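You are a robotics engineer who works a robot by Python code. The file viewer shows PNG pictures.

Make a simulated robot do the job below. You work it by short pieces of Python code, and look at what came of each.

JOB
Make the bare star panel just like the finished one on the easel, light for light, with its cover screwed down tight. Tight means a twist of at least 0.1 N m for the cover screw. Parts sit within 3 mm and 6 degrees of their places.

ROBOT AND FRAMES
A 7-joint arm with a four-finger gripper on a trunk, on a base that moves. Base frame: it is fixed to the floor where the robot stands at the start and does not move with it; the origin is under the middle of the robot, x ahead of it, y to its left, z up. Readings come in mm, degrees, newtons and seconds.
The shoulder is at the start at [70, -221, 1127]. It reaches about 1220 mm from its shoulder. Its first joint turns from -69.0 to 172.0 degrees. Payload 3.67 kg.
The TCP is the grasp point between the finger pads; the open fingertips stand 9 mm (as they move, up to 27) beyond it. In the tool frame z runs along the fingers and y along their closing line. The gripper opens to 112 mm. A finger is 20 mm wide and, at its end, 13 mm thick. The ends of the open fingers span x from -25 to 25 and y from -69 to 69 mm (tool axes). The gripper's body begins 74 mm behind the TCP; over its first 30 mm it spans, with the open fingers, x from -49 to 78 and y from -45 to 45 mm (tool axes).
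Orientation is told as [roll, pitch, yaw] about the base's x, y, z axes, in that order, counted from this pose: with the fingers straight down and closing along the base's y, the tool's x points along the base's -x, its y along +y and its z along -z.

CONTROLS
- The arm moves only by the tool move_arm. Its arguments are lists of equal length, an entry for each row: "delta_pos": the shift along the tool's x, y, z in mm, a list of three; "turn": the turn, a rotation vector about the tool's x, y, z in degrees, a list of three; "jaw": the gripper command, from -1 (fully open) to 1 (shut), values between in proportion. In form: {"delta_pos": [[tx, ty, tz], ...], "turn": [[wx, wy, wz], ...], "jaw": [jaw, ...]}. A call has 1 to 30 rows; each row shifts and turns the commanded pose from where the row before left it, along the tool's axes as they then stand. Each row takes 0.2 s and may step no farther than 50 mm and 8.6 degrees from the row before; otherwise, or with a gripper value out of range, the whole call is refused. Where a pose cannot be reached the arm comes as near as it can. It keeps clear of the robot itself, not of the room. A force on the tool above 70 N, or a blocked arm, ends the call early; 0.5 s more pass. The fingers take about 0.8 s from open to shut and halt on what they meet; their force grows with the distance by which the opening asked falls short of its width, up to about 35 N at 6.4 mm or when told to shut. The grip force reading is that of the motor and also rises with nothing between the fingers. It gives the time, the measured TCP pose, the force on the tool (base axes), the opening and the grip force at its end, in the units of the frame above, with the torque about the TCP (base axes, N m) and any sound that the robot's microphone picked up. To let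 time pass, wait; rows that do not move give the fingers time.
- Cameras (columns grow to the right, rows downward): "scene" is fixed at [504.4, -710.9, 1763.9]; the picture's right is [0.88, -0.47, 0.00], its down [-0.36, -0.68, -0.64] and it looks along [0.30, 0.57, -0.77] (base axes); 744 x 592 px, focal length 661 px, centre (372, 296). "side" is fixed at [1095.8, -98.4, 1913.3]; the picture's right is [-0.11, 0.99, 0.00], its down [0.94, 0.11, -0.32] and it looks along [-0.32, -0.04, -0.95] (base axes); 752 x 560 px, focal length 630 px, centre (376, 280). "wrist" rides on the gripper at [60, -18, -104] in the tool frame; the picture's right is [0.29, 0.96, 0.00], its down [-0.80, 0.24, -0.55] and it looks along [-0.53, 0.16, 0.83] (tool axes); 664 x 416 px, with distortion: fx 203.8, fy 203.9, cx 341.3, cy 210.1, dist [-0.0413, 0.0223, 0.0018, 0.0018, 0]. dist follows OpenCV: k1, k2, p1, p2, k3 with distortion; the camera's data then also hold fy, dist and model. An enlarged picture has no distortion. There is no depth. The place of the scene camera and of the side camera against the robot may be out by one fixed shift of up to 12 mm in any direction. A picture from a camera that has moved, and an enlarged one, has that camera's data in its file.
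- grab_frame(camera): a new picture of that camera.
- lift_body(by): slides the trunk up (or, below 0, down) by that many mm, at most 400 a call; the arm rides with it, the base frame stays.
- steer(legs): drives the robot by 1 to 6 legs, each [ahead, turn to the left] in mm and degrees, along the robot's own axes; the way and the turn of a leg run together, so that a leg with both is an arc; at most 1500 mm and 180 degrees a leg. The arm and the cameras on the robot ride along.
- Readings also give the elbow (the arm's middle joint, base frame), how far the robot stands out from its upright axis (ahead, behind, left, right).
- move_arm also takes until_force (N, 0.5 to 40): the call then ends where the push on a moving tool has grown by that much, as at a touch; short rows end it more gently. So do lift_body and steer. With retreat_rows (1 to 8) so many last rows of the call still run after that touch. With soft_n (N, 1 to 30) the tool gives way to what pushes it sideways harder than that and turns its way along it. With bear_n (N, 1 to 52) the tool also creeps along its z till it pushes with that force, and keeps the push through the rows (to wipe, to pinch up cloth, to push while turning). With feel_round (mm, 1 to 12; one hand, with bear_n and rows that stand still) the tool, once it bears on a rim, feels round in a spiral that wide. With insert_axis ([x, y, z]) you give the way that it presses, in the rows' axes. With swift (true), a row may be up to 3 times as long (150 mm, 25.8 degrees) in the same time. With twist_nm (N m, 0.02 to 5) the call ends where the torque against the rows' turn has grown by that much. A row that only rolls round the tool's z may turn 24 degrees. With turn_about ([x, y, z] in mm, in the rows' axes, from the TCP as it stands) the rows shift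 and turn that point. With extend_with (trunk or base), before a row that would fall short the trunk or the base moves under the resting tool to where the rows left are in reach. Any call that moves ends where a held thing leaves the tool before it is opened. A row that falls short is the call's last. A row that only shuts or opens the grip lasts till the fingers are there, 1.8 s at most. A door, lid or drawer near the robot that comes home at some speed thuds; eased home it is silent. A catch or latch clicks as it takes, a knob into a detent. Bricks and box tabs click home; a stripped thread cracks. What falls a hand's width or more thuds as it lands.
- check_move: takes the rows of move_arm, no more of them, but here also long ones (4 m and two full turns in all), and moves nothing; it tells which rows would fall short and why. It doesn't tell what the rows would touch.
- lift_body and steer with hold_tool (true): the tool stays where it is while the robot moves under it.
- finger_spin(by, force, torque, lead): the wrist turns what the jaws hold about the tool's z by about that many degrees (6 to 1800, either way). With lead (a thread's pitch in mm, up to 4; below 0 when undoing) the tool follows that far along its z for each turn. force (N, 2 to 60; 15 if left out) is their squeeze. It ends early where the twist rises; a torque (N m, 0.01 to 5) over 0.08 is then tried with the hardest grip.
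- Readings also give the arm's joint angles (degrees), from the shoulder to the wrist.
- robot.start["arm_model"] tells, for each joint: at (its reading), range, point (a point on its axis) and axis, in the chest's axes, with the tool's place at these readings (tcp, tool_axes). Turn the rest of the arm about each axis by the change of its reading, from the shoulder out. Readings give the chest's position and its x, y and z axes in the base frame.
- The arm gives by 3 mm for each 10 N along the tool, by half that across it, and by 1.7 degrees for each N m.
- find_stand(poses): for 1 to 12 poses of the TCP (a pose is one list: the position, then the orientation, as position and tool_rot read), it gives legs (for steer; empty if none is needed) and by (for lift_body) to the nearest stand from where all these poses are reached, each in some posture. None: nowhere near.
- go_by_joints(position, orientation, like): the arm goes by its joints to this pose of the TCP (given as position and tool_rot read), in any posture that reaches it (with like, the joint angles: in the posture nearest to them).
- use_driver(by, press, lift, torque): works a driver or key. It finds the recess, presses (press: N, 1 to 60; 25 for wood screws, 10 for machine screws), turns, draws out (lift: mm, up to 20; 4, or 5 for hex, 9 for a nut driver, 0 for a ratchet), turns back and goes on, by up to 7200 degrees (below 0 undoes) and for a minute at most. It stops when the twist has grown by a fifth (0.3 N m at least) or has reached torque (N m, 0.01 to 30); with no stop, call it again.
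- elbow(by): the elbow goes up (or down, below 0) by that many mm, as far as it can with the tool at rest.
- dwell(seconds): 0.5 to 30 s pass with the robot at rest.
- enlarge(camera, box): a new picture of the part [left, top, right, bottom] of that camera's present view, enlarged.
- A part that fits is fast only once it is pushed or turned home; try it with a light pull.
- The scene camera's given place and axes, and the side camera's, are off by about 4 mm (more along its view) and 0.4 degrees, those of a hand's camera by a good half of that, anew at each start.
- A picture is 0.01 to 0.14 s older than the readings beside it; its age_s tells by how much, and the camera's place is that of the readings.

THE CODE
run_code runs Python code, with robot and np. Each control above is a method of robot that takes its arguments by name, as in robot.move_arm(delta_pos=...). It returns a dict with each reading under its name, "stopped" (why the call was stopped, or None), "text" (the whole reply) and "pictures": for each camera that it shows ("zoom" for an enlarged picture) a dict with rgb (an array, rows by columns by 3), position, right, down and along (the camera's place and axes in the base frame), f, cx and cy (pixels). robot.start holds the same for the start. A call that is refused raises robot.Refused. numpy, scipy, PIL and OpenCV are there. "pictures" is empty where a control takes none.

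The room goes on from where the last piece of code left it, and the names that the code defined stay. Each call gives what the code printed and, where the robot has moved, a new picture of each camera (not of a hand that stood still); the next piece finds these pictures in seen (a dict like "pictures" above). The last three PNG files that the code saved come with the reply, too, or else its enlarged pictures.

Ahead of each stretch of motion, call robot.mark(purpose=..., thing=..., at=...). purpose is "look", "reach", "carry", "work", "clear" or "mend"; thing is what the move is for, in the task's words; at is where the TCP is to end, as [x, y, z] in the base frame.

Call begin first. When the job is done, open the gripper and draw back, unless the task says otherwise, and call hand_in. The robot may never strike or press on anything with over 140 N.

Request:
begin()

```text
The code runs in /workdir/runs/start0.
time_s: 0.0
position: [634.4, 27.4, 1209.3]
tool_rot: [0.0, 0.0, 0.0]
wrist_force: [0.5, -0.1, 0.6]
torque: [0.0, 0.02, 0.0]
gripper_width: 112.0
grasp_force: 0.1
joint angles: [164.1, -3.1, 26.0, 102.0, -4.8, -62.5, 28.1]
elbow: [241.2, -179.1, 1618.9]
trunk travel left (down, up): [-575.0, 265.0]
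robot x, y, heading: [-1.0, -0.3, 0.2]
stands out: [700.0, 280.0, 300.0, 300.0]
chest position: [0.3, 0.4, 1130.6]
chest axes: [[1.0, 0.0, 0.0001], [0.0, 1.0, -0.0003], [-0.0001, 0.0003, 1.0]]
at 0 s; pictures: scene, wrist, side
```

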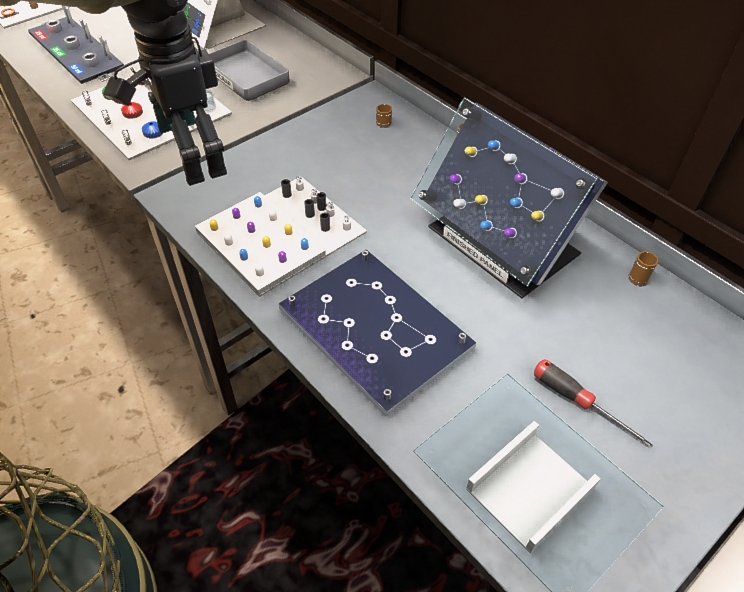

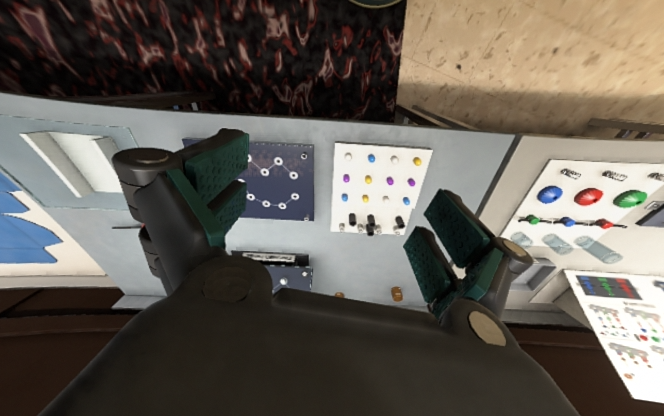

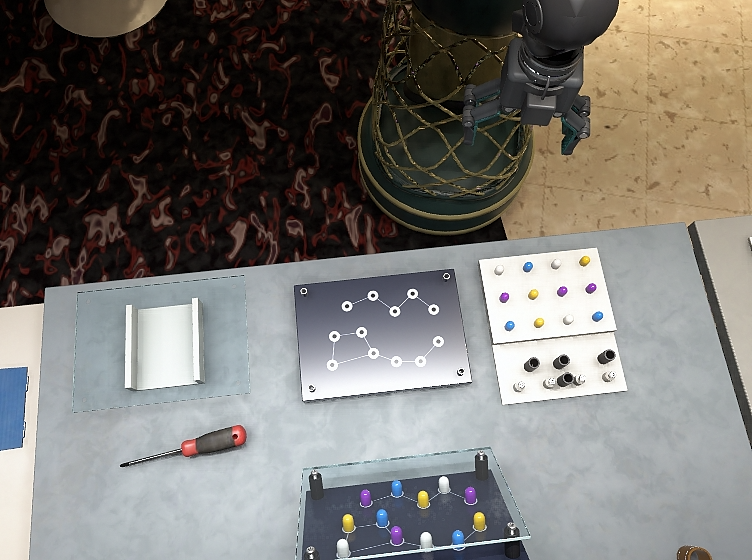

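```python
from PIL import Image
import cv2
def save(p,name):
    Image.fromarray(np.asarray(p['rgb']).astype(np.uint8)).save(name)
def zoom(cam,box,name):
    r=robot.enlarge(camera=cam,box=box)
    p=r['pictures']['zoom']
    save(p,name)
    return p
print(robot.start.keys())
print(robot.start['arm_model'])
for k,v in robot.start['pictures'].items():
    print(k,{a:b for a,b in v.items() if a!='rgb'})
z1=zoom('scene',[400,85,620,305],'a.png')
z2=zoom('scene',[190,160,380,300],'b.png')
z3=zoom('side',[470,240,640,410],'c.png')
print({a:b for a,b in z1.items() if a!='rgb'}, z1['rgb'].shape)
```

```text
dict_keys(['stopped', 'text', 'time_s', 'position', 'tool_rot', 'wrist_force', 'torque', 'gripper_width', 'grasp_force', 'joint angles', 'elbow', 'trunk travel left (down, up)', 'robot x, y, heading', 'stands out', 'chest position', 'chest axes', 'pictures', 'arm_model'])
{'at': [164.12, -3.08, 26.0, 101.99, -4.76, -62.46, 28.06], 'range': [[-66.0, 170.0], [-23.0, 147.0], [-147.0, 147.0], [2.0, 144.0], [-164.0, 164.0], [-115.0, 115.0], [-172.0, 172.0]], 'point': [[70.1, -136.5, -3.9], [70.1, -221.8, -3.9], [112.8, -213.5, 145.9], [243.6, -178.0, 485.7], [380.1, -108.7, 447.0], [635.5, 27.5, 296.1], [635.5, 27.5, 241.1]], 'axis': [[0.0, -1.0, -0.0003], [0.9618, 0.0001, -0.2737], [0.2733, 0.0534, 0.9604], [-0.4349, 0.8974, 0.0739], [0.7825, 0.4172, -0.4623], [0.4704, -0.8825, -0.0003], [-0.0001, 0.0003, -1.0]], 'slides': [False, False, False, False, False, False, False], 'tcp': [635.5, 27.5, 74.6], 'tool_axes': [[-1.0, 0.0, 0.0001], [0.0, 1.0, 0.0003], [-0.0001, 0.0003, -1.0]]}
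scene {'position': array([ 504.4, -710.9, 1763.9]), 'right': array([ 0.8824, -0.4705,  0.    ]), 'down': array([-0.3613, -0.6776, -0.6405]), 'along': array([ 0.3013,  0.5652, -0.7679]), 'f': 660.8, 'cx': 372.0, 'cy': 296.0, 'age_s': 0.082}
wrist {'position': array([ 574.4,    9.9, 1312.2]), 'right': array([-2.885e-01,  9.575e-01, -5.000e-04]), 'down': array([0.797 , 0.2405, 0.554 ]), 'along': array([ 0.5305,  0.1595, -0.8326]), 'f': 203.8, 'cx': 341.3, 'cy': 210.1, 'fy': 203.9, 'dist': array([-0.0413,  0.0223,  0.0018,  0.0018,  0.    ]), 'model': 'radial', 'age_s': 0.041}
side {'position': array([1095.8,  -98.4, 1913.3]), 'right': array([-0.1146,  0.9934,  0.    ]), 'down': array([ 0.9421,  0.1087, -0.3171]), 'along': array([-0.315 , -0.0363, -0.9484]), 'f': 630.5, 'cx': 376.0, 'cy': 280.0, 'age_s': 0.074}
{'position': array([ 504.4, -710.9, 1763.9]), 'right': array([ 0.8824, -0.4705,  0.    ]), 'down': array([-0.3613, -0.6776, -0.6405]), 'along': array([ 0.3013,  0.5652, -0.7679]), 'f': 1778.2, 'cx': 0.7, 'cy': 567.8, 'age_s': 0.082} (592, 744, 3)
at 0 s; pictures: a.png, b.png, c.png
```

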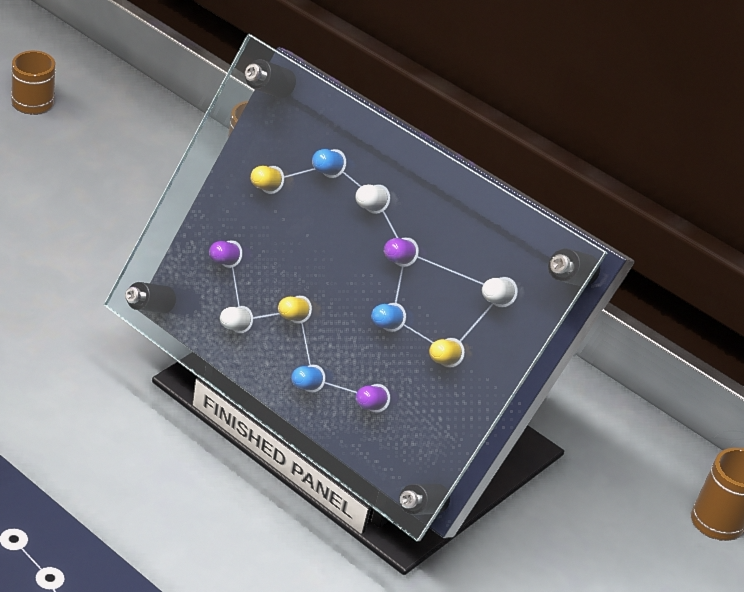

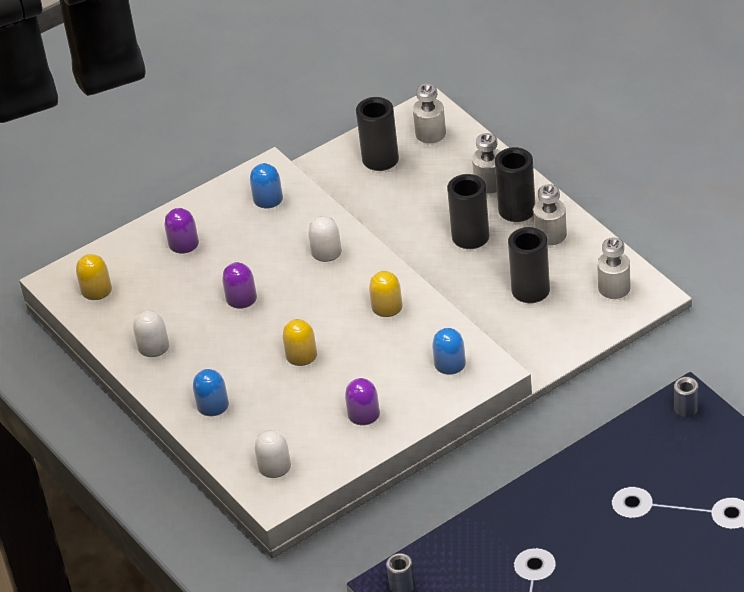

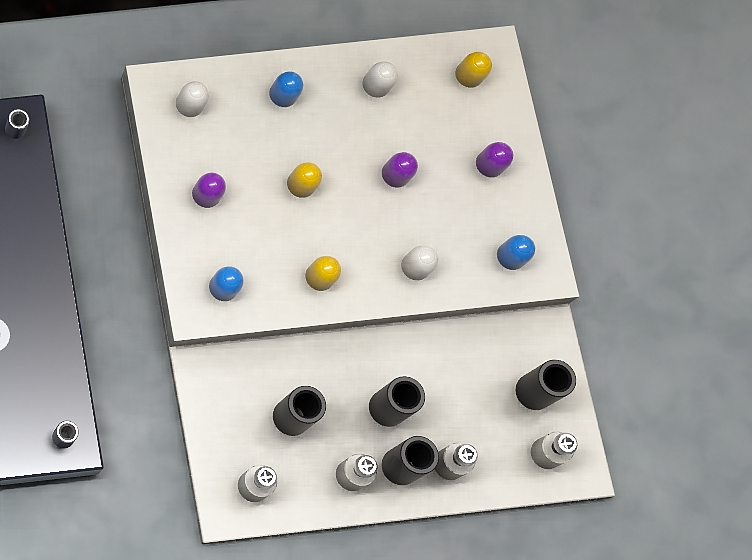

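```python
z4=zoom('side',[285,255,485,415],'a.png')
z5=zoom('side',[60,260,270,480],'b.png')
z6=zoom('side',[285,435,545,560],'c.png')
```

```text
at 0 s; pictures: a.png, b.png, c.png
```

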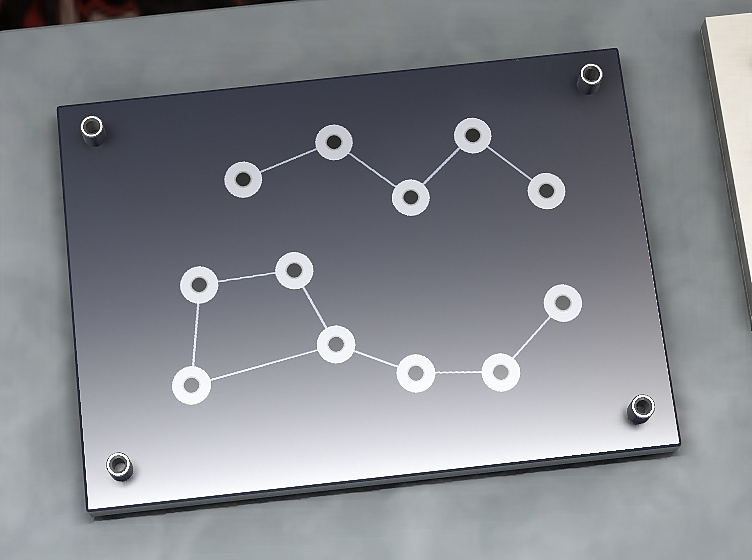

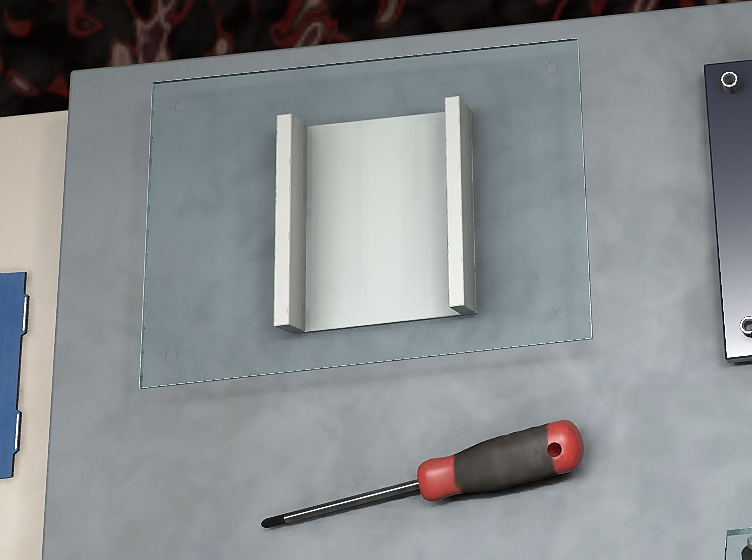

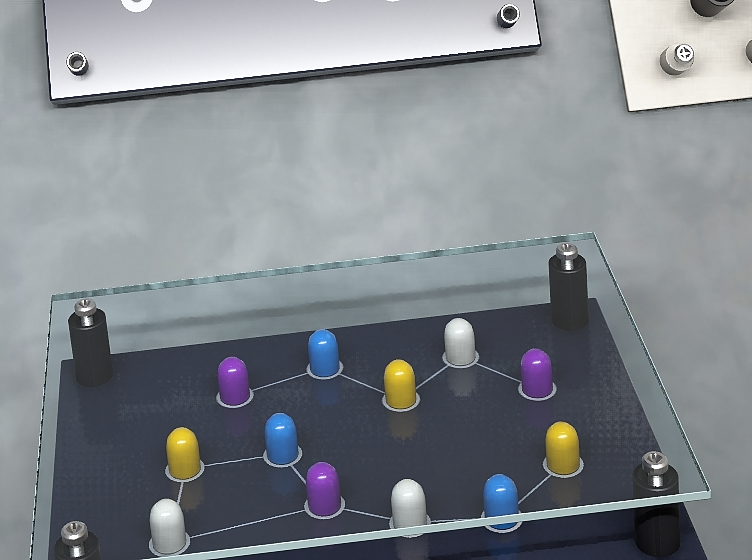

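```python
z7=zoom('scene',[270,240,490,420],'a.png')
z8=zoom('scene',[400,350,680,592],'b.png')
z9=zoom('scene',[275,165,365,240],'c.png')
```

```text
at 0 s; pictures: a.png, b.png, c.png
```

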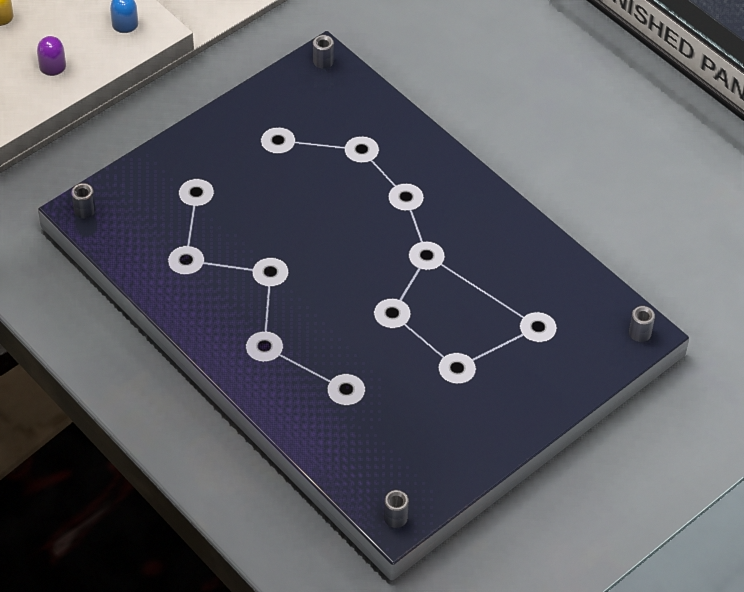

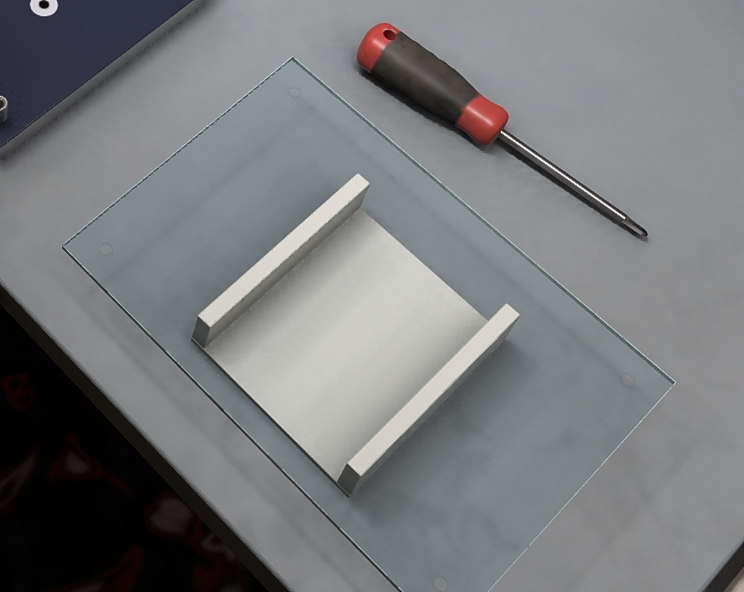

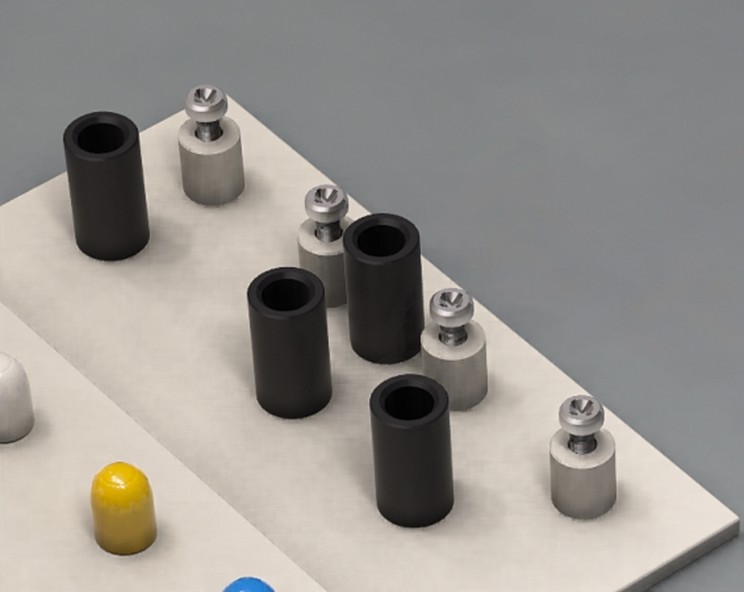

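```python
za=zoom('side',[460,440,540,560],'a.png')
zb=zoom('side',[505,340,625,405],'b.png')
zc=zoom('scene',[500,160,610,295],'c.png')
```

```text
at 0 s; pictures: a.png, b.png, c.png
```

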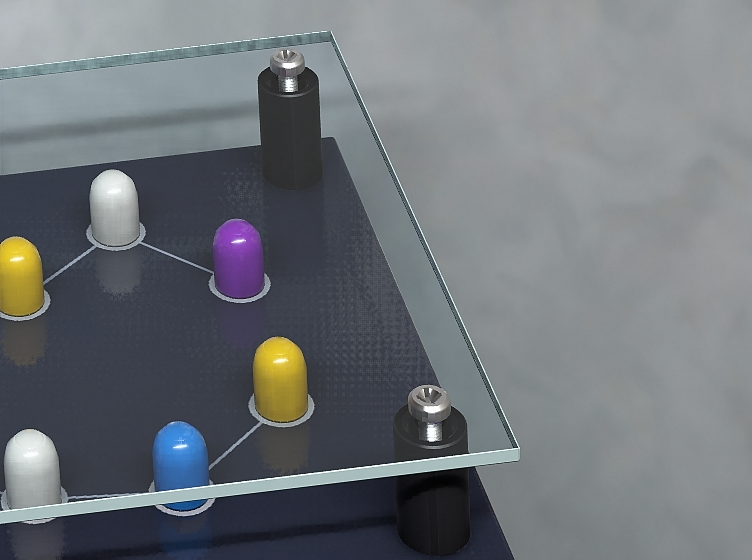

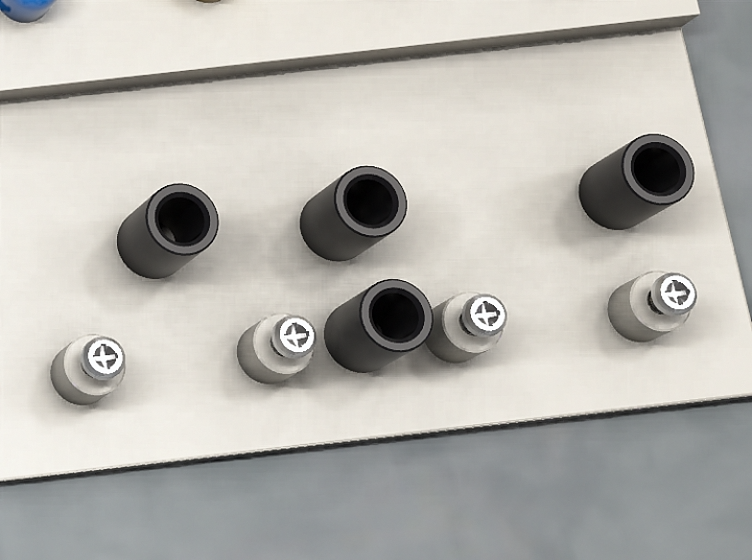

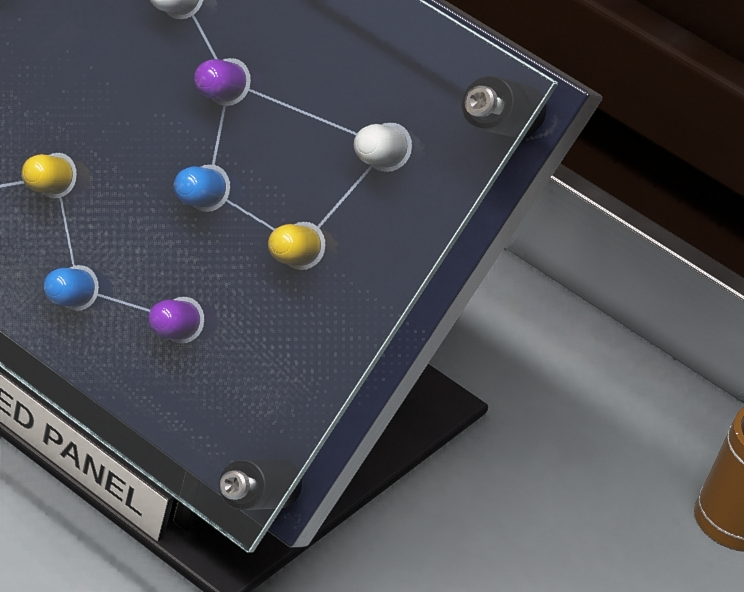

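```python
from scipy import ndimage as ndi
from scipy.optimize import least_squares
from scipy.spatial.transform import Rotation as Rot
np.set_printoptions(precision=2,suppress=True,linewidth=150)
def ray(p,u,v):
    if 'dist' in p and p.get('dist') is not None and np.any(np.asarray(p['dist'])!=0):
        K=np.array([[p['f'],0,p['cx']],[0,p.get('fy',p['f']),p['cy']],[0,0,1]])
        x,y=cv2.undistortPointsIter(np.array([[[u,v]]],float),K,np.asarray(p['dist'],float),None,None,(3,100,1e-9))[0,0]
    else:
        x=(u-p['cx'])/p['f']; y=(v-p['cy'])/p.get('fy',p['f'])
    d=np.asarray(p['along'])+x*np.asarray(p['right'])+y*np.asarray(p['down'])
    return np.asarray(p['position'],float),d/np.linalg.norm(d)
def proj(p,P):
    P=np.asarray(P,float)
    q=P-np.asarray(p['position'])
    M=np.array([p['right'],p['down'],p['along']]).T
    c=np.linalg.solve(M,q.T).T
    x=c[...,0]/c[...,2]; y=c[...,1]/c[...,2]
    if p.get('dist') is not None:
        k1,k2,p1,p2,k3=p['dist']; r2=x*x+y*y
        s=1+k1*r2+k2*r2*r2+k3*r2**3
        x,y=x*s+2*p1*x*y+p2*(r2+2*x*x), y*s+p1*(r2+2*y*y)+2*p2*x*y
    return np.stack([p['cx']+p['f']*x,p['cy']+p.get('fy',p['f'])*y],-1)
def tri(*obs):
    A=np.zeros((3,3));b=np.zeros(3);rs=[]
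    for p,u,v in obs:
        o,d=ray(p,u,v);M=np.eye(3)-np.outer(d,d);A+=M;b+=M@o;rs.append((o,M))
    X=np.linalg.solve(A,b)
    return X,[np.linalg.norm(M@(X-o)) for o,M in rs]
def onz(p,u,v,z):
    o,d=ray(p,u,v);return o+d*(z-o[2])/d[2]
def hole_c(p,u,v,r=12):
    g=p['rgb'].astype(float).mean(2)
    for it in range(3):
        u0,v0=int(round(u)),int(round(v))
        w=g[v0-r:v0+r+1,u0-r:u0+r+1]
        yy,xx=np.mgrid[-r:r+1,-r:r+1]
        hi=np.percentile(w,75);lo=w[r-2:r+3,r-2:r+3].mean()
        m=w<(hi+lo)/2
        lab,n=ndi.label(m);k=lab[r,r]
        mm=lab==k
        u=u0+xx[mm].mean();v=v0+yy[mm].mean()
    return u,v
Hs=[(546,191),(472,135),(410,197),(333,142),(243,179),(563,302),(500,372),(415,373),(335,344),(294,270),(199,284),(191,385)]
Hc=[(196,192),(186,259),(270,271),(264,346),(346,389),(278,140),(361,149),(406,196),(427,255),(392,313),(457,368),(538,326)]
Hs=[hole_c(z4,*a) for a in Hs];Hc=[hole_c(z7,*a,r=10) for a in Hc]
for a,b in zip(Hs,Hc):
    X,e=tri((z4,*a),(z7,*b));print(np.array(a),np.array(b),X,np.array(e))
print('posts top')
for a,b in [((591,74),(82,190)),((91,126),(396,498)),((643,406),(323,41)),((118,464),(643,313))]:
    X,e=tri((z4,*a),(z7,*b));print(X,np.array(e))
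print('corners')
for a,b in [((617,48),(39,210)),((58,107),(391,563)),((680,444),(328,32)),((87,511),(688,339))]:
    X,e=tri((z4,*a),(z7,*b));print(X,np.array(e))
print('cover')
for a,b in [((579,39),(63,247)),((592,338),(293,59)),((140,387),(675,382)),((551,68),(106,249)),((562,312),(294,92)),((170,356),(628,380)),((180,106),(440,583))]:
    X,e=tri((z5,*a),(z8,*b));print(X,np.array(e))
print('driver')
for a,b in [((262,524),(647,236)),((555,449),(390,34)),((419,484),(503,133))]:
    X,e=tri((z5,*a),(z8,*b));print(X,np.array(e))
print('spacers, screws')
for a,b in [((182,218),(410,398)),((371,201),(286,290)),((397,315),(382,236)),((658,168),(101,135)),((105,356),(581,408)),((296,335),(452,301)),((486,313),(326,198)),((678,292),(206,98))]:
    X,e=tri((zb,*a),(z9,*b));print(X,np.array(e))
print('tray')
for a,b in [((126,66),(268,530)),((514,26),(21,281)),((579,297),(275,148)),((173,341),(531,374)),((203,542),(691,298))]:
    X,e=tri((z3,*a),(z2,*b));print(X,np.array(e))
```

```text
[546.05 190.41] [195.77 191.47] [785.85 -29.29 874.19] [7.67 7.67]
[472.25 134.87] [185.6  259.19] [761.63 -67.91 874.21] [7.71 7.71]
[410.34 196.77] [270. 271.] [796.77 -94.93 873.98] [7.58 7.58]
[333.57 141.57] [263.91 345.46] [ 772.96 -135.47  873.91] [7.65 7.65]
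[242.71 178.87] [345.65 388.51] [ 797.08 -177.44  873.59] [7.65 7.65]
[562.49 302.39] [277.66 139.35] [840.86 -16.63 873.95] [7.53 7.53]
[500.28 371.82] [361.17 148.53] [877.95 -43.21 873.52] [7.5 7.5]
[415.4  372.63] [405.8  196.21] [883.08 -83.41 873.34] [7.38 7.38]
[335.56 343.73] [426.23 254.54] [ 873.49 -122.73  873.37] [7.5 7.5]
[293.8  269.94] [391.85 312.24] [ 839.78 -147.01  873.46] [7.54 7.54]
[198.73 284.3 ] [456.76 367.18] [ 852.12 -191.69  873.19] [7.53 7.53]
[190.96 384.83] [537.86 326.03] [ 901.14 -188.73  872.9 ] [7.48 7.48]
posts top
[728.82 -13.51 890.63] [7.8 7.8]
[ 783.64 -252.79  889.91] [7.7 7.7]
[889.72  23.63 889.65] [7.39 7.39]
[ 944.74 -215.76  888.82] [7.38 7.38]
corners
[707.52  -0.53 872.51] [7.39 7.39]
[ 770.28 -273.19  872.11] [7.89 7.89]
[902.77  43.94 872.01] [6.8 6.8]
[ 965.46 -229.19  869.7 ] [7.39 7.39]
cover
[ 768.32 -357.51  890.63] [6.9 6.9]
[ 965.13 -313.07  890.08] [6.86 6.86]
[1028.15 -588.11  890.92] [7.26 7.26]
[ 790.37 -371.48  891.63] [7.83 7.83]
[ 950.93 -334.41  891.27] [7.28 7.28]
[1006.82 -574.92  889.57] [7.55 7.55]
[ 845.18 -611.22  890.02] [7.58 7.58]
driver
[1100.18 -505.71  856.28] [7.38 7.38]
[1035.1  -324.63  885.17] [6.96 6.96]
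[1064.82 -410.18  864.25] [7.44 7.44]
spacers, screws
[863.81 139.58 896.4 ] [7.14 7.14]
[853.51 188.51 896.22] [7.25 7.25]
[882.78 195.77 896.02] [7.1 7.1]
[836.16 262.86 896.29] [7.2 7.2]
[901.09 122.34 891.1 ] [7.18 7.18]
[889.99 171.26 891.11] [7.12 7.12]
[878.54 220.16 891.2 ] [7.19 7.19]
[867.43 269.64 891.12] [6.99 6.99]
tray
[687.6   41.96 876.82] [7.63 7.63]
[640.51 247.41 876.51] [7.67 7.67]
[786.89 281.73 875.21] [7.57 7.57]
[834.13  75.52 875.41] [7.53 7.53]
[931.86  98.66 860.7 ] [7.47 7.47]
at 0 s; pictures: none, as the robot has not moved
```

```python
g1=zoom('scene',[120,60,270,200],'a.png')
g2=zoom('side',[450,40,610,170],'b.png')
g3=zoom('wrist',[100,100,560,340],'c.png')
print({a:b for a,b in g3.items() if a!='rgb'})
```

```text
{'position': array([ 574.4,    9.9, 1312.2]), 'right': array([-0.29,  0.96, -0.  ]), 'down': array([0.8 , 0.24, 0.55]), 'along': array([ 0.53,  0.16, -0.83]), 'f': 289.6, 'cx': 349.5, 'cy': 193.8, 'age_s': 0.041}
at 0 s; pictures: a.png, b.png, c.png
```

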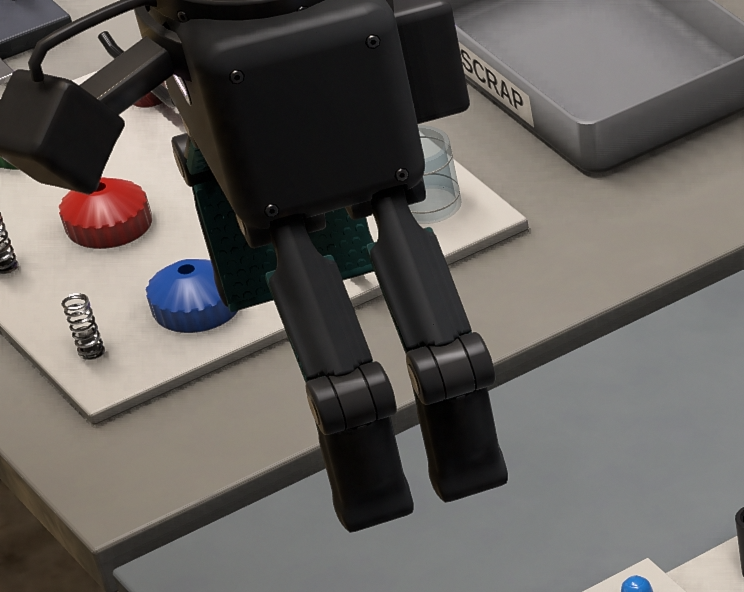

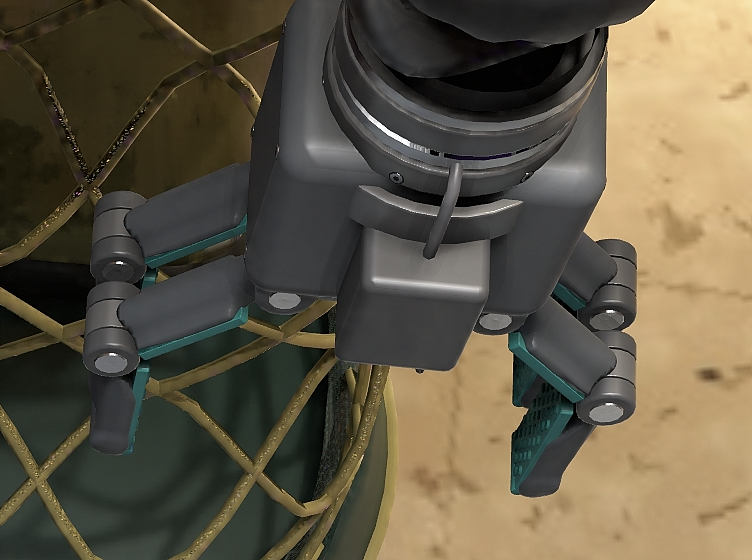

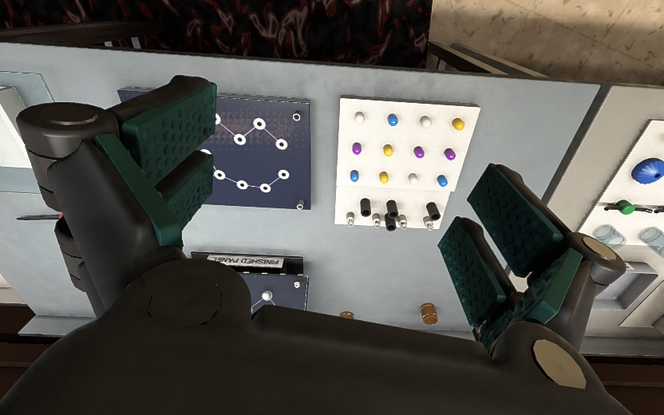

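```python
w1=zoom('wrist',[305,135,465,240],'a.png')
w2=zoom('wrist',[215,135,345,228],'b.png')
w3=zoom('wrist',[0,100,180,230],'c.png')
for w in (w1,w2,w3): print({a:b for a,b in w.items() if a!='rgb'})
```

```text
{'position': array([ 574.4,    9.9, 1312.2]), 'right': array([-0.29,  0.96, -0.  ]), 'down': array([0.8 , 0.24, 0.55]), 'along': array([ 0.53,  0.16, -0.83]), 'f': 795.0, 'cx': 159.0, 'cy': 297.8, 'age_s': 0.041}
{'position': array([ 574.4,    9.9, 1312.2]), 'right': array([-0.29,  0.96, -0.  ]), 'down': array([0.8 , 0.24, 0.55]), 'along': array([ 0.53,  0.16, -0.83]), 'f': 892.6, 'cx': 606.4, 'cy': 335.8, 'age_s': 0.041}
{'position': array([ 574.4,    9.9, 1312.2]), 'right': array([-0.29,  0.96, -0.  ]), 'down': array([0.8 , 0.24, 0.55]), 'along': array([ 0.53,  0.16, -0.83]), 'f': 635.2, 'cx': 1101.9, 'cy': 352.5, 'age_s': 0.041}
at 0 s; pictures: a.png, b.png, c.png
```

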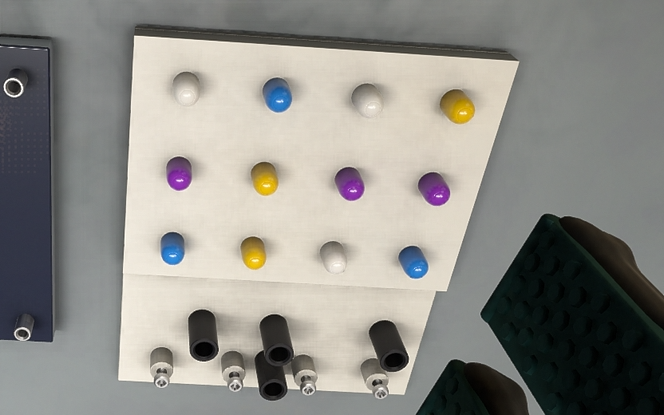

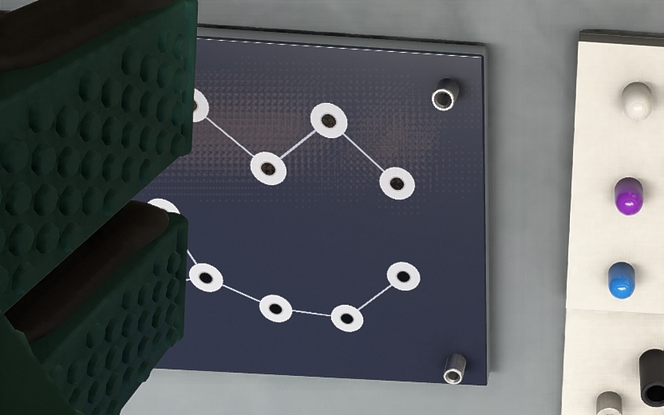

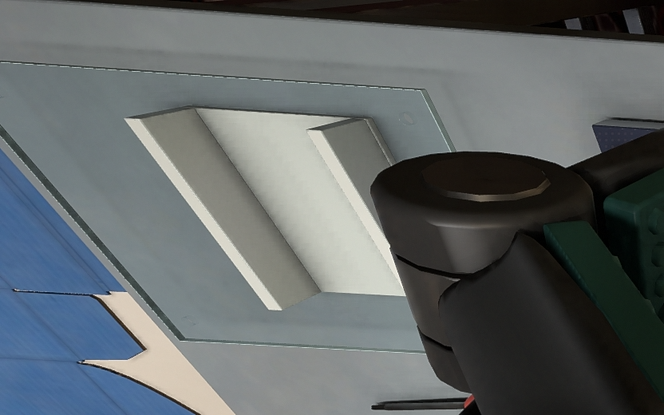

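```python
OBS=[]
def meta(p): return {a:b for a,b in p.items() if a!='rgb'}
def add(kind,p,name,uv,s=0.5): OBS.append((kind,meta(p),name,np.array(uv,float),s))
for i,(a,b) in enumerate(zip(Hs,Hc)):
    add('side',z4,f'h{i}',a,0.4);add('scene',z7,f'h{i}',b,0.4)
for i,a in [(0,(397,183)),(1,(329,121)),(2,(268,168)),(5,(403,276)),(6,(346,318)),(7,(275,308)),(8,(205,277))]:
    add('wrist',w2,f'h{i}',hole_c(w2,*a,r=10),0.4)
for i,(a,b) in enumerate([((591,74),(82,190)),((91,126),(396,498)),((643,406),(323,41)),((118,464),(643,313))]):
    add('side',z4,f'p{i}',a,1);add('scene',z7,f'p{i}',b,1)
add('wrist',w2,'p0',(443,99),1);add('wrist',w2,'p2',(453,376),1)
for i,(a,b,c) in enumerate([((182,218),(410,398),(204,349)),((371,201),(286,290),(280,354)),((397,315),(382,236),(273,390)),((658,168),(101,135),(395,360))]):
    add('side',zb,f'sp{i}',a,1.5);add('scene',z9,f'sp{i}',b,1.5);add('wrist',w1,f'sp{i}',c,1)
for i,(a,b,c) in enumerate([((105,356),(581,408),(162,383)),((296,335),(452,301),(236,387)),((486,313),(326,198),(309,390)),((678,292),(206,98),(381,394))]):
    add('side',zb,f'sc{i}',a,1.5);add('scene',z9,f'sc{i}',b,2);add('wrist',w1,f'sc{i}',c,1)
for i,(a,b,c) in enumerate([((126,66),(268,530),(134,36)),((514,26),(21,281),(519,61)),((579,297),(275,148),(446,291)),((173,341),(531,374),(123,274))]):
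    add('side',z3,f't{i}',a,1);add('scene',z2,f't{i}',b,1);add('wrist',w1,f't{i}',c,1)
for i,(a,b) in enumerate([((551,68),(106,249)),((180,106),(440,583)),((562,312),(294,92)),((170,356),(628,380))]):
    add('side',z5,f'c{i}',a,1);add('scene',z8,f'c{i}',b,1)
add('wrist',w3,'c0',(406,118),1.5)
for i,(a,b,c) in enumerate([((579,39),(63,247),(427,89)),((140,387),(675,382),(183,341))]):
    add('side',z5,f'k{i}',a,2);add('scene',z8,f'k{i}',b,2);add('wrist',w3,f'k{i}',c,2)
CAL={k:np.zeros(6) for k in('scene','side','wrist')}
def corr(kind,p,c=None):
    c=CAL[kind] if c is None else c
    M=np.array([p['right'],p['down'],p['along']]).T
    U,_,Vt=np.linalg.svd(M);M=U@Vt
    q=dict(p);q['position']=np.asarray(p['position'])+M@c[:3]
    M2=M@Rot.from_rotvec(np.radians(c[3:])).as_matrix()
    q['right'],q['down'],q['along']=M2.T
    return q
PT={}
def BA(verbose=True,extra=None):
    names=sorted({o[2] for o in OBS});idx={n:i for i,n in enumerate(names)}
    X0=[]
    for n in names:
        if n in PT: X0.append(PT[n])
        else: X0.append(tri(*[(corr(k,p),*uv) for k,p,m,uv,s in OBS if m==n])[0])
    ks=['scene','side','wrist']
    x0=np.r_[np.concatenate([CAL[k] for k in ks]),np.ravel(X0)]
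    groups={}
    for k,p,n,uv,s in OBS:
        key=(k,tuple(p['position']),tuple(p['along']),tuple(p['right']),p['f'],p['cx'],p['cy'])
        groups.setdefault(key,[k,p,[],[],[]]);g=groups[key];g[2].append(idx[n]);g[3].append(uv);g[4].append(s)
    def res(x,raw=False):
        C={k:x[6*i:6*i+6] for i,k in enumerate(ks)};X=x[18:].reshape(-1,3);r=[]
        for k,p,ii,uv,s in groups.values():
            e=(proj(corr(k,p,C[k]),X[ii])-np.array(uv))
            if raw: r.append((k,[names[i] for i in ii],e))
            else: r.append((e/np.array(s)[:,None]).ravel())
        if raw: return r
        for k in ('scene','side'): r.append(C[k]/np.array([8,8,8,.35,.35,.35]))
        r.append(C['wrist']/np.array([1.5,1.5,2,.2,.2,.2]))
        for pre,sg in (('h',.1),('p',.1),('sp',.1),('sc',.2),('t',.1),('c',.1),('L',.2)):
            ii=[idx[n] for n in names if n.rstrip('0123456789')==pre]
            if ii: r.append((X[ii,2]-X[ii,2].mean())/sg)
        if extra: r.append(extra({n:X[idx[n]] for n in names},C))
        return np.concatenate(r)
    s=least_squares(res,x0,loss='soft_l1',f_scale=2)
    cov=np.linalg.inv(s.jac.T@s.jac);sd=np.sqrt(np.diag(cov))
    for i,k in enumerate(ks):
        CAL[k]=s.x[6*i:6*i+6];print(k,CAL[k],sd[6*i:6*i+6])
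    for n in names:
        PT[n]=s.x[18+3*idx[n]:21+3*idx[n]]
        if verbose: print(n,PT[n],sd[18+3*idx[n]:21+3*idx[n]])
    for k,nn,e in res(s.x,True): print(k,nn[0],len(nn),'rms',np.sqrt((e**2).mean()).round(2),end=' | ')
    print(s.cost)
BA()
```

```text
scene [ 9.25  4.2   1.24  0.07  0.23 -0.42] [3.72 3.17 5.62 0.1  0.14 0.14]
side [-5.15 -2.24  3.5   0.16  0.06 -0.06] [3.16 4.12 5.25 0.18 0.14 0.15]
wrist [ 0.41  0.12 -0.32 -0.01 -0.02  0.08] [1.49 1.47 1.93 0.14 0.12 0.14]
c0 [ 793.51 -378.52  900.35] [2.63 3.21 4.01]
c1 [ 847.91 -615.28  900.35] [3.18 4.73 4.01]
c2 [ 952.29 -341.47  900.35] [3.42 3.09 4.01]
c3 [1007.38 -579.09  900.35] [3.96 4.58 4.01]
h0 [788.92 -39.37 881.6 ] [2.38 1.8  4.11]
h1 [765.01 -77.63 881.59] [2.28 1.82 4.11]
h10 [ 854.6  -200.3   881.58] [2.76 2.26 4.11]
h11 [ 903.05 -197.31  881.58] [3.02 2.29 4.11]
h2 [ 799.79 -104.4   881.6 ] [2.44 1.9  4.11]
h3 [ 776.26 -144.63  881.59] [2.36 2.   4.11]
h4 [ 800.16 -186.21  881.58] [2.48 2.16 4.11]
h5 [843.29 -26.85 881.6 ] [2.65 1.84 4.11]
h6 [880.03 -53.19 881.6 ] [2.85 1.89 4.11]
h7 [885.12 -92.99 881.59] [2.89 1.95 4.11]
h8 [ 875.66 -131.96  881.59] [2.84 2.04 4.11]
h9 [ 842.36 -156.03  881.59] [2.68 2.08 4.11]
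k0 [ 771.9  -364.31  897.55] [2.61 3.19 4.17]
k1 [1029.09 -591.89  900.58] [4.16 4.72 4.28]
p0 [732.19 -23.59 897.27] [2.15 1.77 4.02]
p1 [ 786.91 -260.77  897.29] [2.49 2.52 4.02]
p2 [891.45  13.09 897.27] [2.93 1.93 4.02]
p3 [ 946.15 -223.97  897.28] [3.29 2.46 4.02]
sc0 [902.74 110.84 898.96] [3.01 2.16 4.03]
sc1 [891.69 159.33 898.95] [2.96 2.35 4.03]
sc2 [880.28 207.71 898.94] [2.93 2.58 4.03]
sc3 [869.27 256.51 898.95] [2.9  2.84 4.03]
sp0 [865.71 128.13 903.31] [2.81 2.19 3.99]
sp1 [855.43 176.53 903.31] [2.78 2.4  3.99]
sp2 [884.46 183.58 903.31] [2.93 2.46 3.99]
sp3 [838.18 250.14 903.31] [2.74 2.78 3.99]
t0 [691.52  31.54 882.87] [2.04 1.8  4.13]
t1 [644.54 234.89 882.86] [2.06 2.66 4.13]
t2 [789.6  268.41 882.86] [2.54 2.9  4.13]
t3 [836.66  64.71 882.86] [2.65 1.98 4.13]
side h0 16 rms 0.17 | scene h0 16 rms 0.15 | wrist h0 9 rms 0.26 | side sp0 8 rms 0.29 | scene sp0 8 rms 0.6 | wrist sp0 12 rms 0.58 | side t0 4 rms 0.35 | scene t0 4 rms 0.38 | side c0 6 rms 0.66 | scene c0 6 rms 0.5 | wrist c0 3 rms 0.68 | 12.492244977133815
at 0 s; pictures: none, as the robot has not moved
```

```python
def sat_mask(p,u,v,R=40):
    im=p['rgb'].astype(np.float32)
    u0,v0=max(int(u)-R,0),max(int(v)-R,0)
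    w=im[v0:int(v)+R,u0:int(u)+R]
    w=cv2.resize(w,None,fx=4,fy=4,interpolation=cv2.INTER_CUBIC)
    s=(w.max(2)-w.min(2))/(w.max(2)+1)
    bg=np.median(s);fg=np.percentile(s[s>bg+0.2],50)
    m=ndi.binary_fill_holes(s>(bg+fg)/2)
    lab,n=ndi.label(m);k=lab[int((v-v0)*4),int((u-u0)*4)]
    if k==0: k=np.argmax(np.bincount(lab.ravel())[1:])+1
    yy,xx=np.nonzero(lab==k)
    return np.c_[(xx+.5)/4-.5+u0,(yy+.5)/4-.5+v0]
TH=np.radians(np.arange(0,360,15));DIRS=np.c_[np.cos(TH),np.sin(TH)]
def supp(pts): return (pts@DIRS.T).max(0)
AZ=np.radians(np.arange(0,360,6))
def revolve(x,y,prof):
    return np.concatenate([np.c_[x+r*np.cos(AZ),y+r*np.sin(AZ),np.full(len(AZ),z)] for r,z in prof])
def ledprof(r,z0,z1,hd):
    return [(r,z0)]+[(r*np.cos(a),z1-hd+hd*np.sin(a)) for a in np.radians(np.arange(0,91,7.5))]
Ls=[(192,99),(286,89),(379,79),(473,69),(209,189),(304,179),(399,169),(494,159),(226,283),(323,273),(419,262),(516,252)]
Lc=[(272,453),(210,392),(151,333),(93,277),(362,401),(299,342),(239,285),(181,230),(449,351),(386,293),(325,238),(266,185)]
Lw=[(186,88),(277,95),(367,101),(457,106),(179,173),(264,179),(350,184),(434,189),(172,248),(253,253),(333,257),(413,262)]
Lcol='WBWYPYPPBYWB'
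SIL=[]
for i in range(12):
    if Lcol[i]=='W': continue
    for k,p,a in (('side',z3,Ls[i]),('scene',z2,Lc[i]),('wrist',w1,Lw[i])):
        SIL.append((i,k,meta(p),supp(sat_mask(p,*a,R=34))))
ids=[i for i in range(12) if Lcol[i]!='W']
x0=np.r_[7,882.8,903,7,np.ravel([onz(corr('side',z3),*Ls[i],893)[:2] for i in ids])]
def f(x):
    r=[]
    for i,k,p,s in SIL:
        j=ids.index(i);r.append(supp(proj(corr(k,p),revolve(x[4+2*j],x[5+2*j],ledprof(*x[:4]))))-s)
    return np.concatenate(r)
s=least_squares(f,x0,loss='soft_l1');print(s.x[:4],np.sqrt(np.mean(s.fun**2)))
LX=s.x[4:].reshape(-1,2)
for i,x in zip(ids,LX):print(i,Lcol[i],x)
G=np.array([[1,i//4,i%4] for i in ids]);c=np.linalg.lstsq(G,LX,rcond=None)[0];print(c,np.linalg.norm(c[1:],axis=1),np.degrees(np.arctan2(c[1,1],c[1,0])),(G@c-LX).T)
print('panel yaw',np.degrees(np.arctan2(*(PT['p2']-PT['p0'])[1::-1])),np.linalg.norm(PT['p2']-PT['p0']),np.linalg.norm(PT['p1']-PT['p0']),np.linalg.norm(PT['c2']-PT['c0']),np.linalg.norm(PT['c1']-PT['c0']))
```

```text
[  6.56 883.55 904.53   6.4 ] 1.2928080919154117
1 B [697.3  114.27]
3 Y [674.83 211.22]
4 P [756.91  76.86]
5 Y [745.73 125.29]
6 P [734.55 173.98]
7 P [723.44 222.43]
8 B [805.38  88.05]
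9 Y [794.26 136.5 ]
11 B [771.96 233.69]
[[708.39  65.67]
 [ 48.51  11.18]
 [-11.16  48.54]] [49.78 49.8 ] 12.976542446138433 [[-0.07  0.07 -0.    0.01  0.02 -0.03  0.04 -0.   -0.04]
 [-0.07  0.05 -0.01  0.09 -0.06  0.02 -0.02  0.06 -0.06]]
panel yaw 12.970449935778483 163.43403348305625 243.41212668555477 163.03979504980205 242.9372023791181
at 0 s; pictures: none, as the robot has not moved
```

```python
def bright(p,name,g=0.5):
    im=(p['rgb']/255.)**g*255
    Image.fromarray(im.astype(np.uint8)).save(name)
f1=robot.enlarge(camera='wrist',box=[130,115,290,265])['pictures']['zoom'];bright(f1,'a.png')
f2=robot.enlarge(camera='wrist',box=[385,175,545,330])['pictures']['zoom'];bright(f2,'b.png')
f3=robot.enlarge(camera='scene',box=[160,120,250,195])['pictures']['zoom'];bright(f3,'c.png')
```

```text
at 0 s; pictures: a.png, b.png, c.png
```

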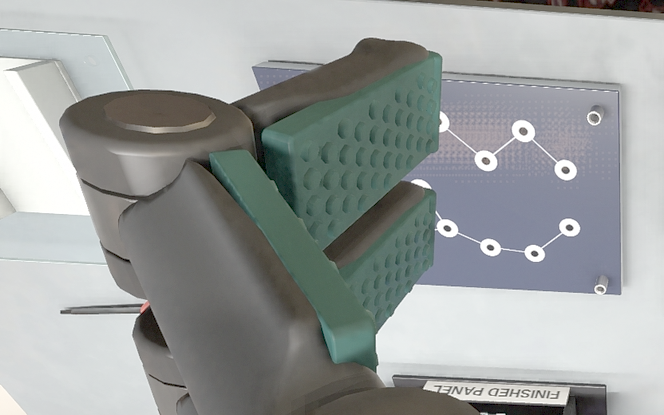

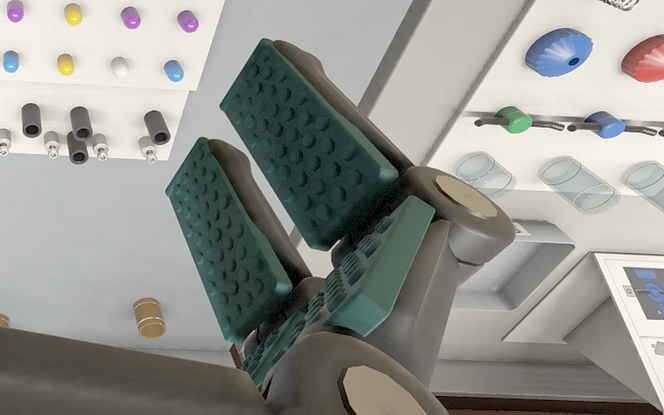

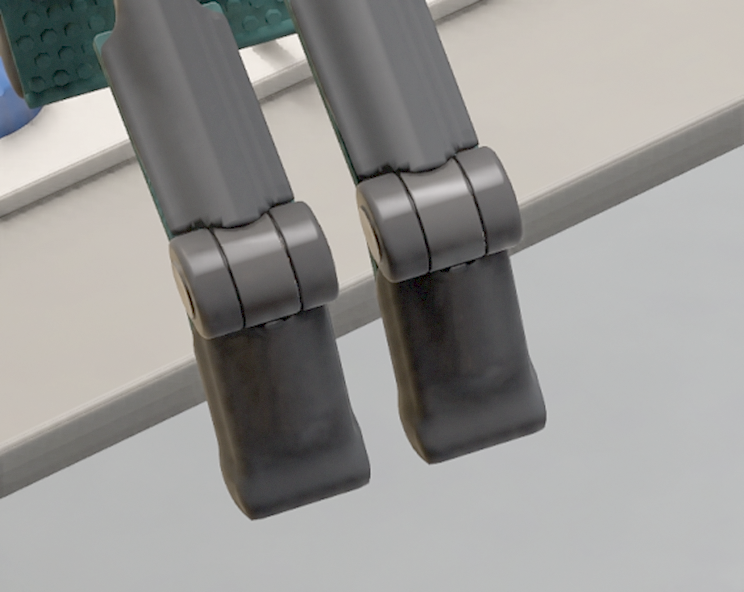

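```python
R0=np.diag([-1.,1,-1])
def Rof(rpy): return Rot.from_euler('xyz',rpy,degrees=True).as_matrix()@R0
def rpyof(R): return Rot.from_matrix(R@R0.T).as_euler('xyz',degrees=True)
ST=robot.start
def pose(r=None):
    r=ST if r is None else r
    return np.array(r['position'],float),Rof(r['tool_rot'])
def toolray(p,u,v,r=None):
    P,R=pose(r);o,d=ray(p,u,v);return R.T@(o-P),R.T@d
def ony(p,u,v,y,r=None):
    o,d=toolray(p,u,v,r);return o+d*(y-o[1])/d[1]
P,R=pose();print(R.T@(f1['position']-P))
for a in [(441,56),(438,149),(435,190),(432,264),(292,140)]: print(ony(f1,*a,-56))
for a in [(263,39),(220,106),(201,138),(165,191),(384,172),(313,247),(277,283),(229,341)]: print(ony(f2,*a,56))
# finger tips in scene camera
for X in [(25,-69,9),(5,-69,9),(-5,-69,9),(-25,-69,9),(25,-56,9)]:
    print(X,proj(corr('scene',f3),P+R@np.array(X)))
# table height etc
def T2(pa,a,pb,b): return tri((corr('side',pa),*a),(corr('scene',pb),*b))
print(T2(z3,(203,542),z2,(691,298)))
print(T2(z5,(262,524),z8,(647,236)),T2(z5,(555,449),z8,(390,34)),T2(z5,(419,484),z8,(503,133)))
for a,b in [((445,97),(198,316)),((449,307),(359,174)),((277,114),(358,478)),((274,326),(519,314))]: print(T2(z5,a,z8,b))
# vertical edges
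def zat(p,u,v,xy):
    o,d=ray(p,u,v);t=((np.array(xy[:2])-o[:2])@d[:2])/(d[:2]@d[:2]);return o+t*d
c7=corr('scene',z7)
A=onz(c7,391,563,881.6);print(A,zat(c7,391,581,A))
c2=corr('scene',z2)
A=onz(c2,268,530,882.9);print(A,zat(c2,271,550,A),zat(c2,272,556,A))
c9=corr('scene',z9)
print('spacer bottom front',zat(c9,416,526,PT['sp0']-np.r_[9.5*np.array([.4,.92]),0]))
print('holder top centre',zat(c9,583,445,PT['sc0']),'holder bottom',zat(c9,585,497,PT['sc0']))
print('scale z9 mm/px',(PT['sc0']-c9['position'])@c9['along']/c9['f'],'zb',(PT['sc0']-zb['position'])@zb['along']/zb['f'])
```

```text
[  60.   -17.5 -102.9]
[ 22.44 -56.     4.98]
[  2.96 -56.     5.62]
[ -6.5  -56.     4.97]
[-26.62 -56.     5.16]
[ 23.56 -56.   -40.82]
[22.3  56.    6.29]
[ 2.87 56.    6.31]
[-7.16 56.    5.76]
[-27.24  56.     6.52]
[ 23.04  56.   -39.53]
[  4.62  56.   -39.27]
[ -6.28  56.   -38.83]
[-24.31  56.   -39.69]
(25, -69, 9) [239.77 549.09]
(5, -69, 9) [359.1  511.49]
(-5, -69, 9) [418.12 492.89]
(-25, -69, 9) [534.91 456.09]
(25, -56, 9) [214.92 501.95]
(array([933.17,  87.3 , 869.08]), [np.float64(0.15265988233128278), np.float64(0.1526598823314882)])
(array([1099.63, -510.55,  867.46]), [np.float64(0.12406050474380341), np.float64(0.12406050474366659)]) (array([1035.42, -331.66,  894.72]), [np.float64(0.38035369961131826), np.float64(0.380353699611311)]) (array([1064.78, -416.23,  874.64]), [np.float64(0.023484504322259816), np.float64(0.02348450432197554)])
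(array([ 819.82, -440.78,  902.59]), [np.float64(3.4529206424166854), np.float64(3.4529206424165695)])
(array([ 955.17, -409.71,  901.96]), [np.float64(3.4010351918360557), np.float64(3.4010351918360784)])
(array([ 844.77, -552.45,  896.37]), [np.float64(0.19171701185898773), np.float64(0.1917170118589246)])
(array([ 981.32, -520.46,  897.24]), [np.float64(0.1280080308432549), np.float64(0.12800803084323595)])
[ 773.26 -281.66  881.6 ] [ 773.6  -281.86  865.12]
[691.71  31.64 882.9 ] [691.36  31.73 869.17] [691.3   31.74 864.98]
spacer bottom front [861.73 119.47 870.45]
holder top centre [902.9  110.77 886.64] holder bottom [903.   110.72 869.24]
scale z9 mm/px 0.2391660415326591 zb 0.2569456208590388
at 0 s; pictures: none, as the robot has not moved
```

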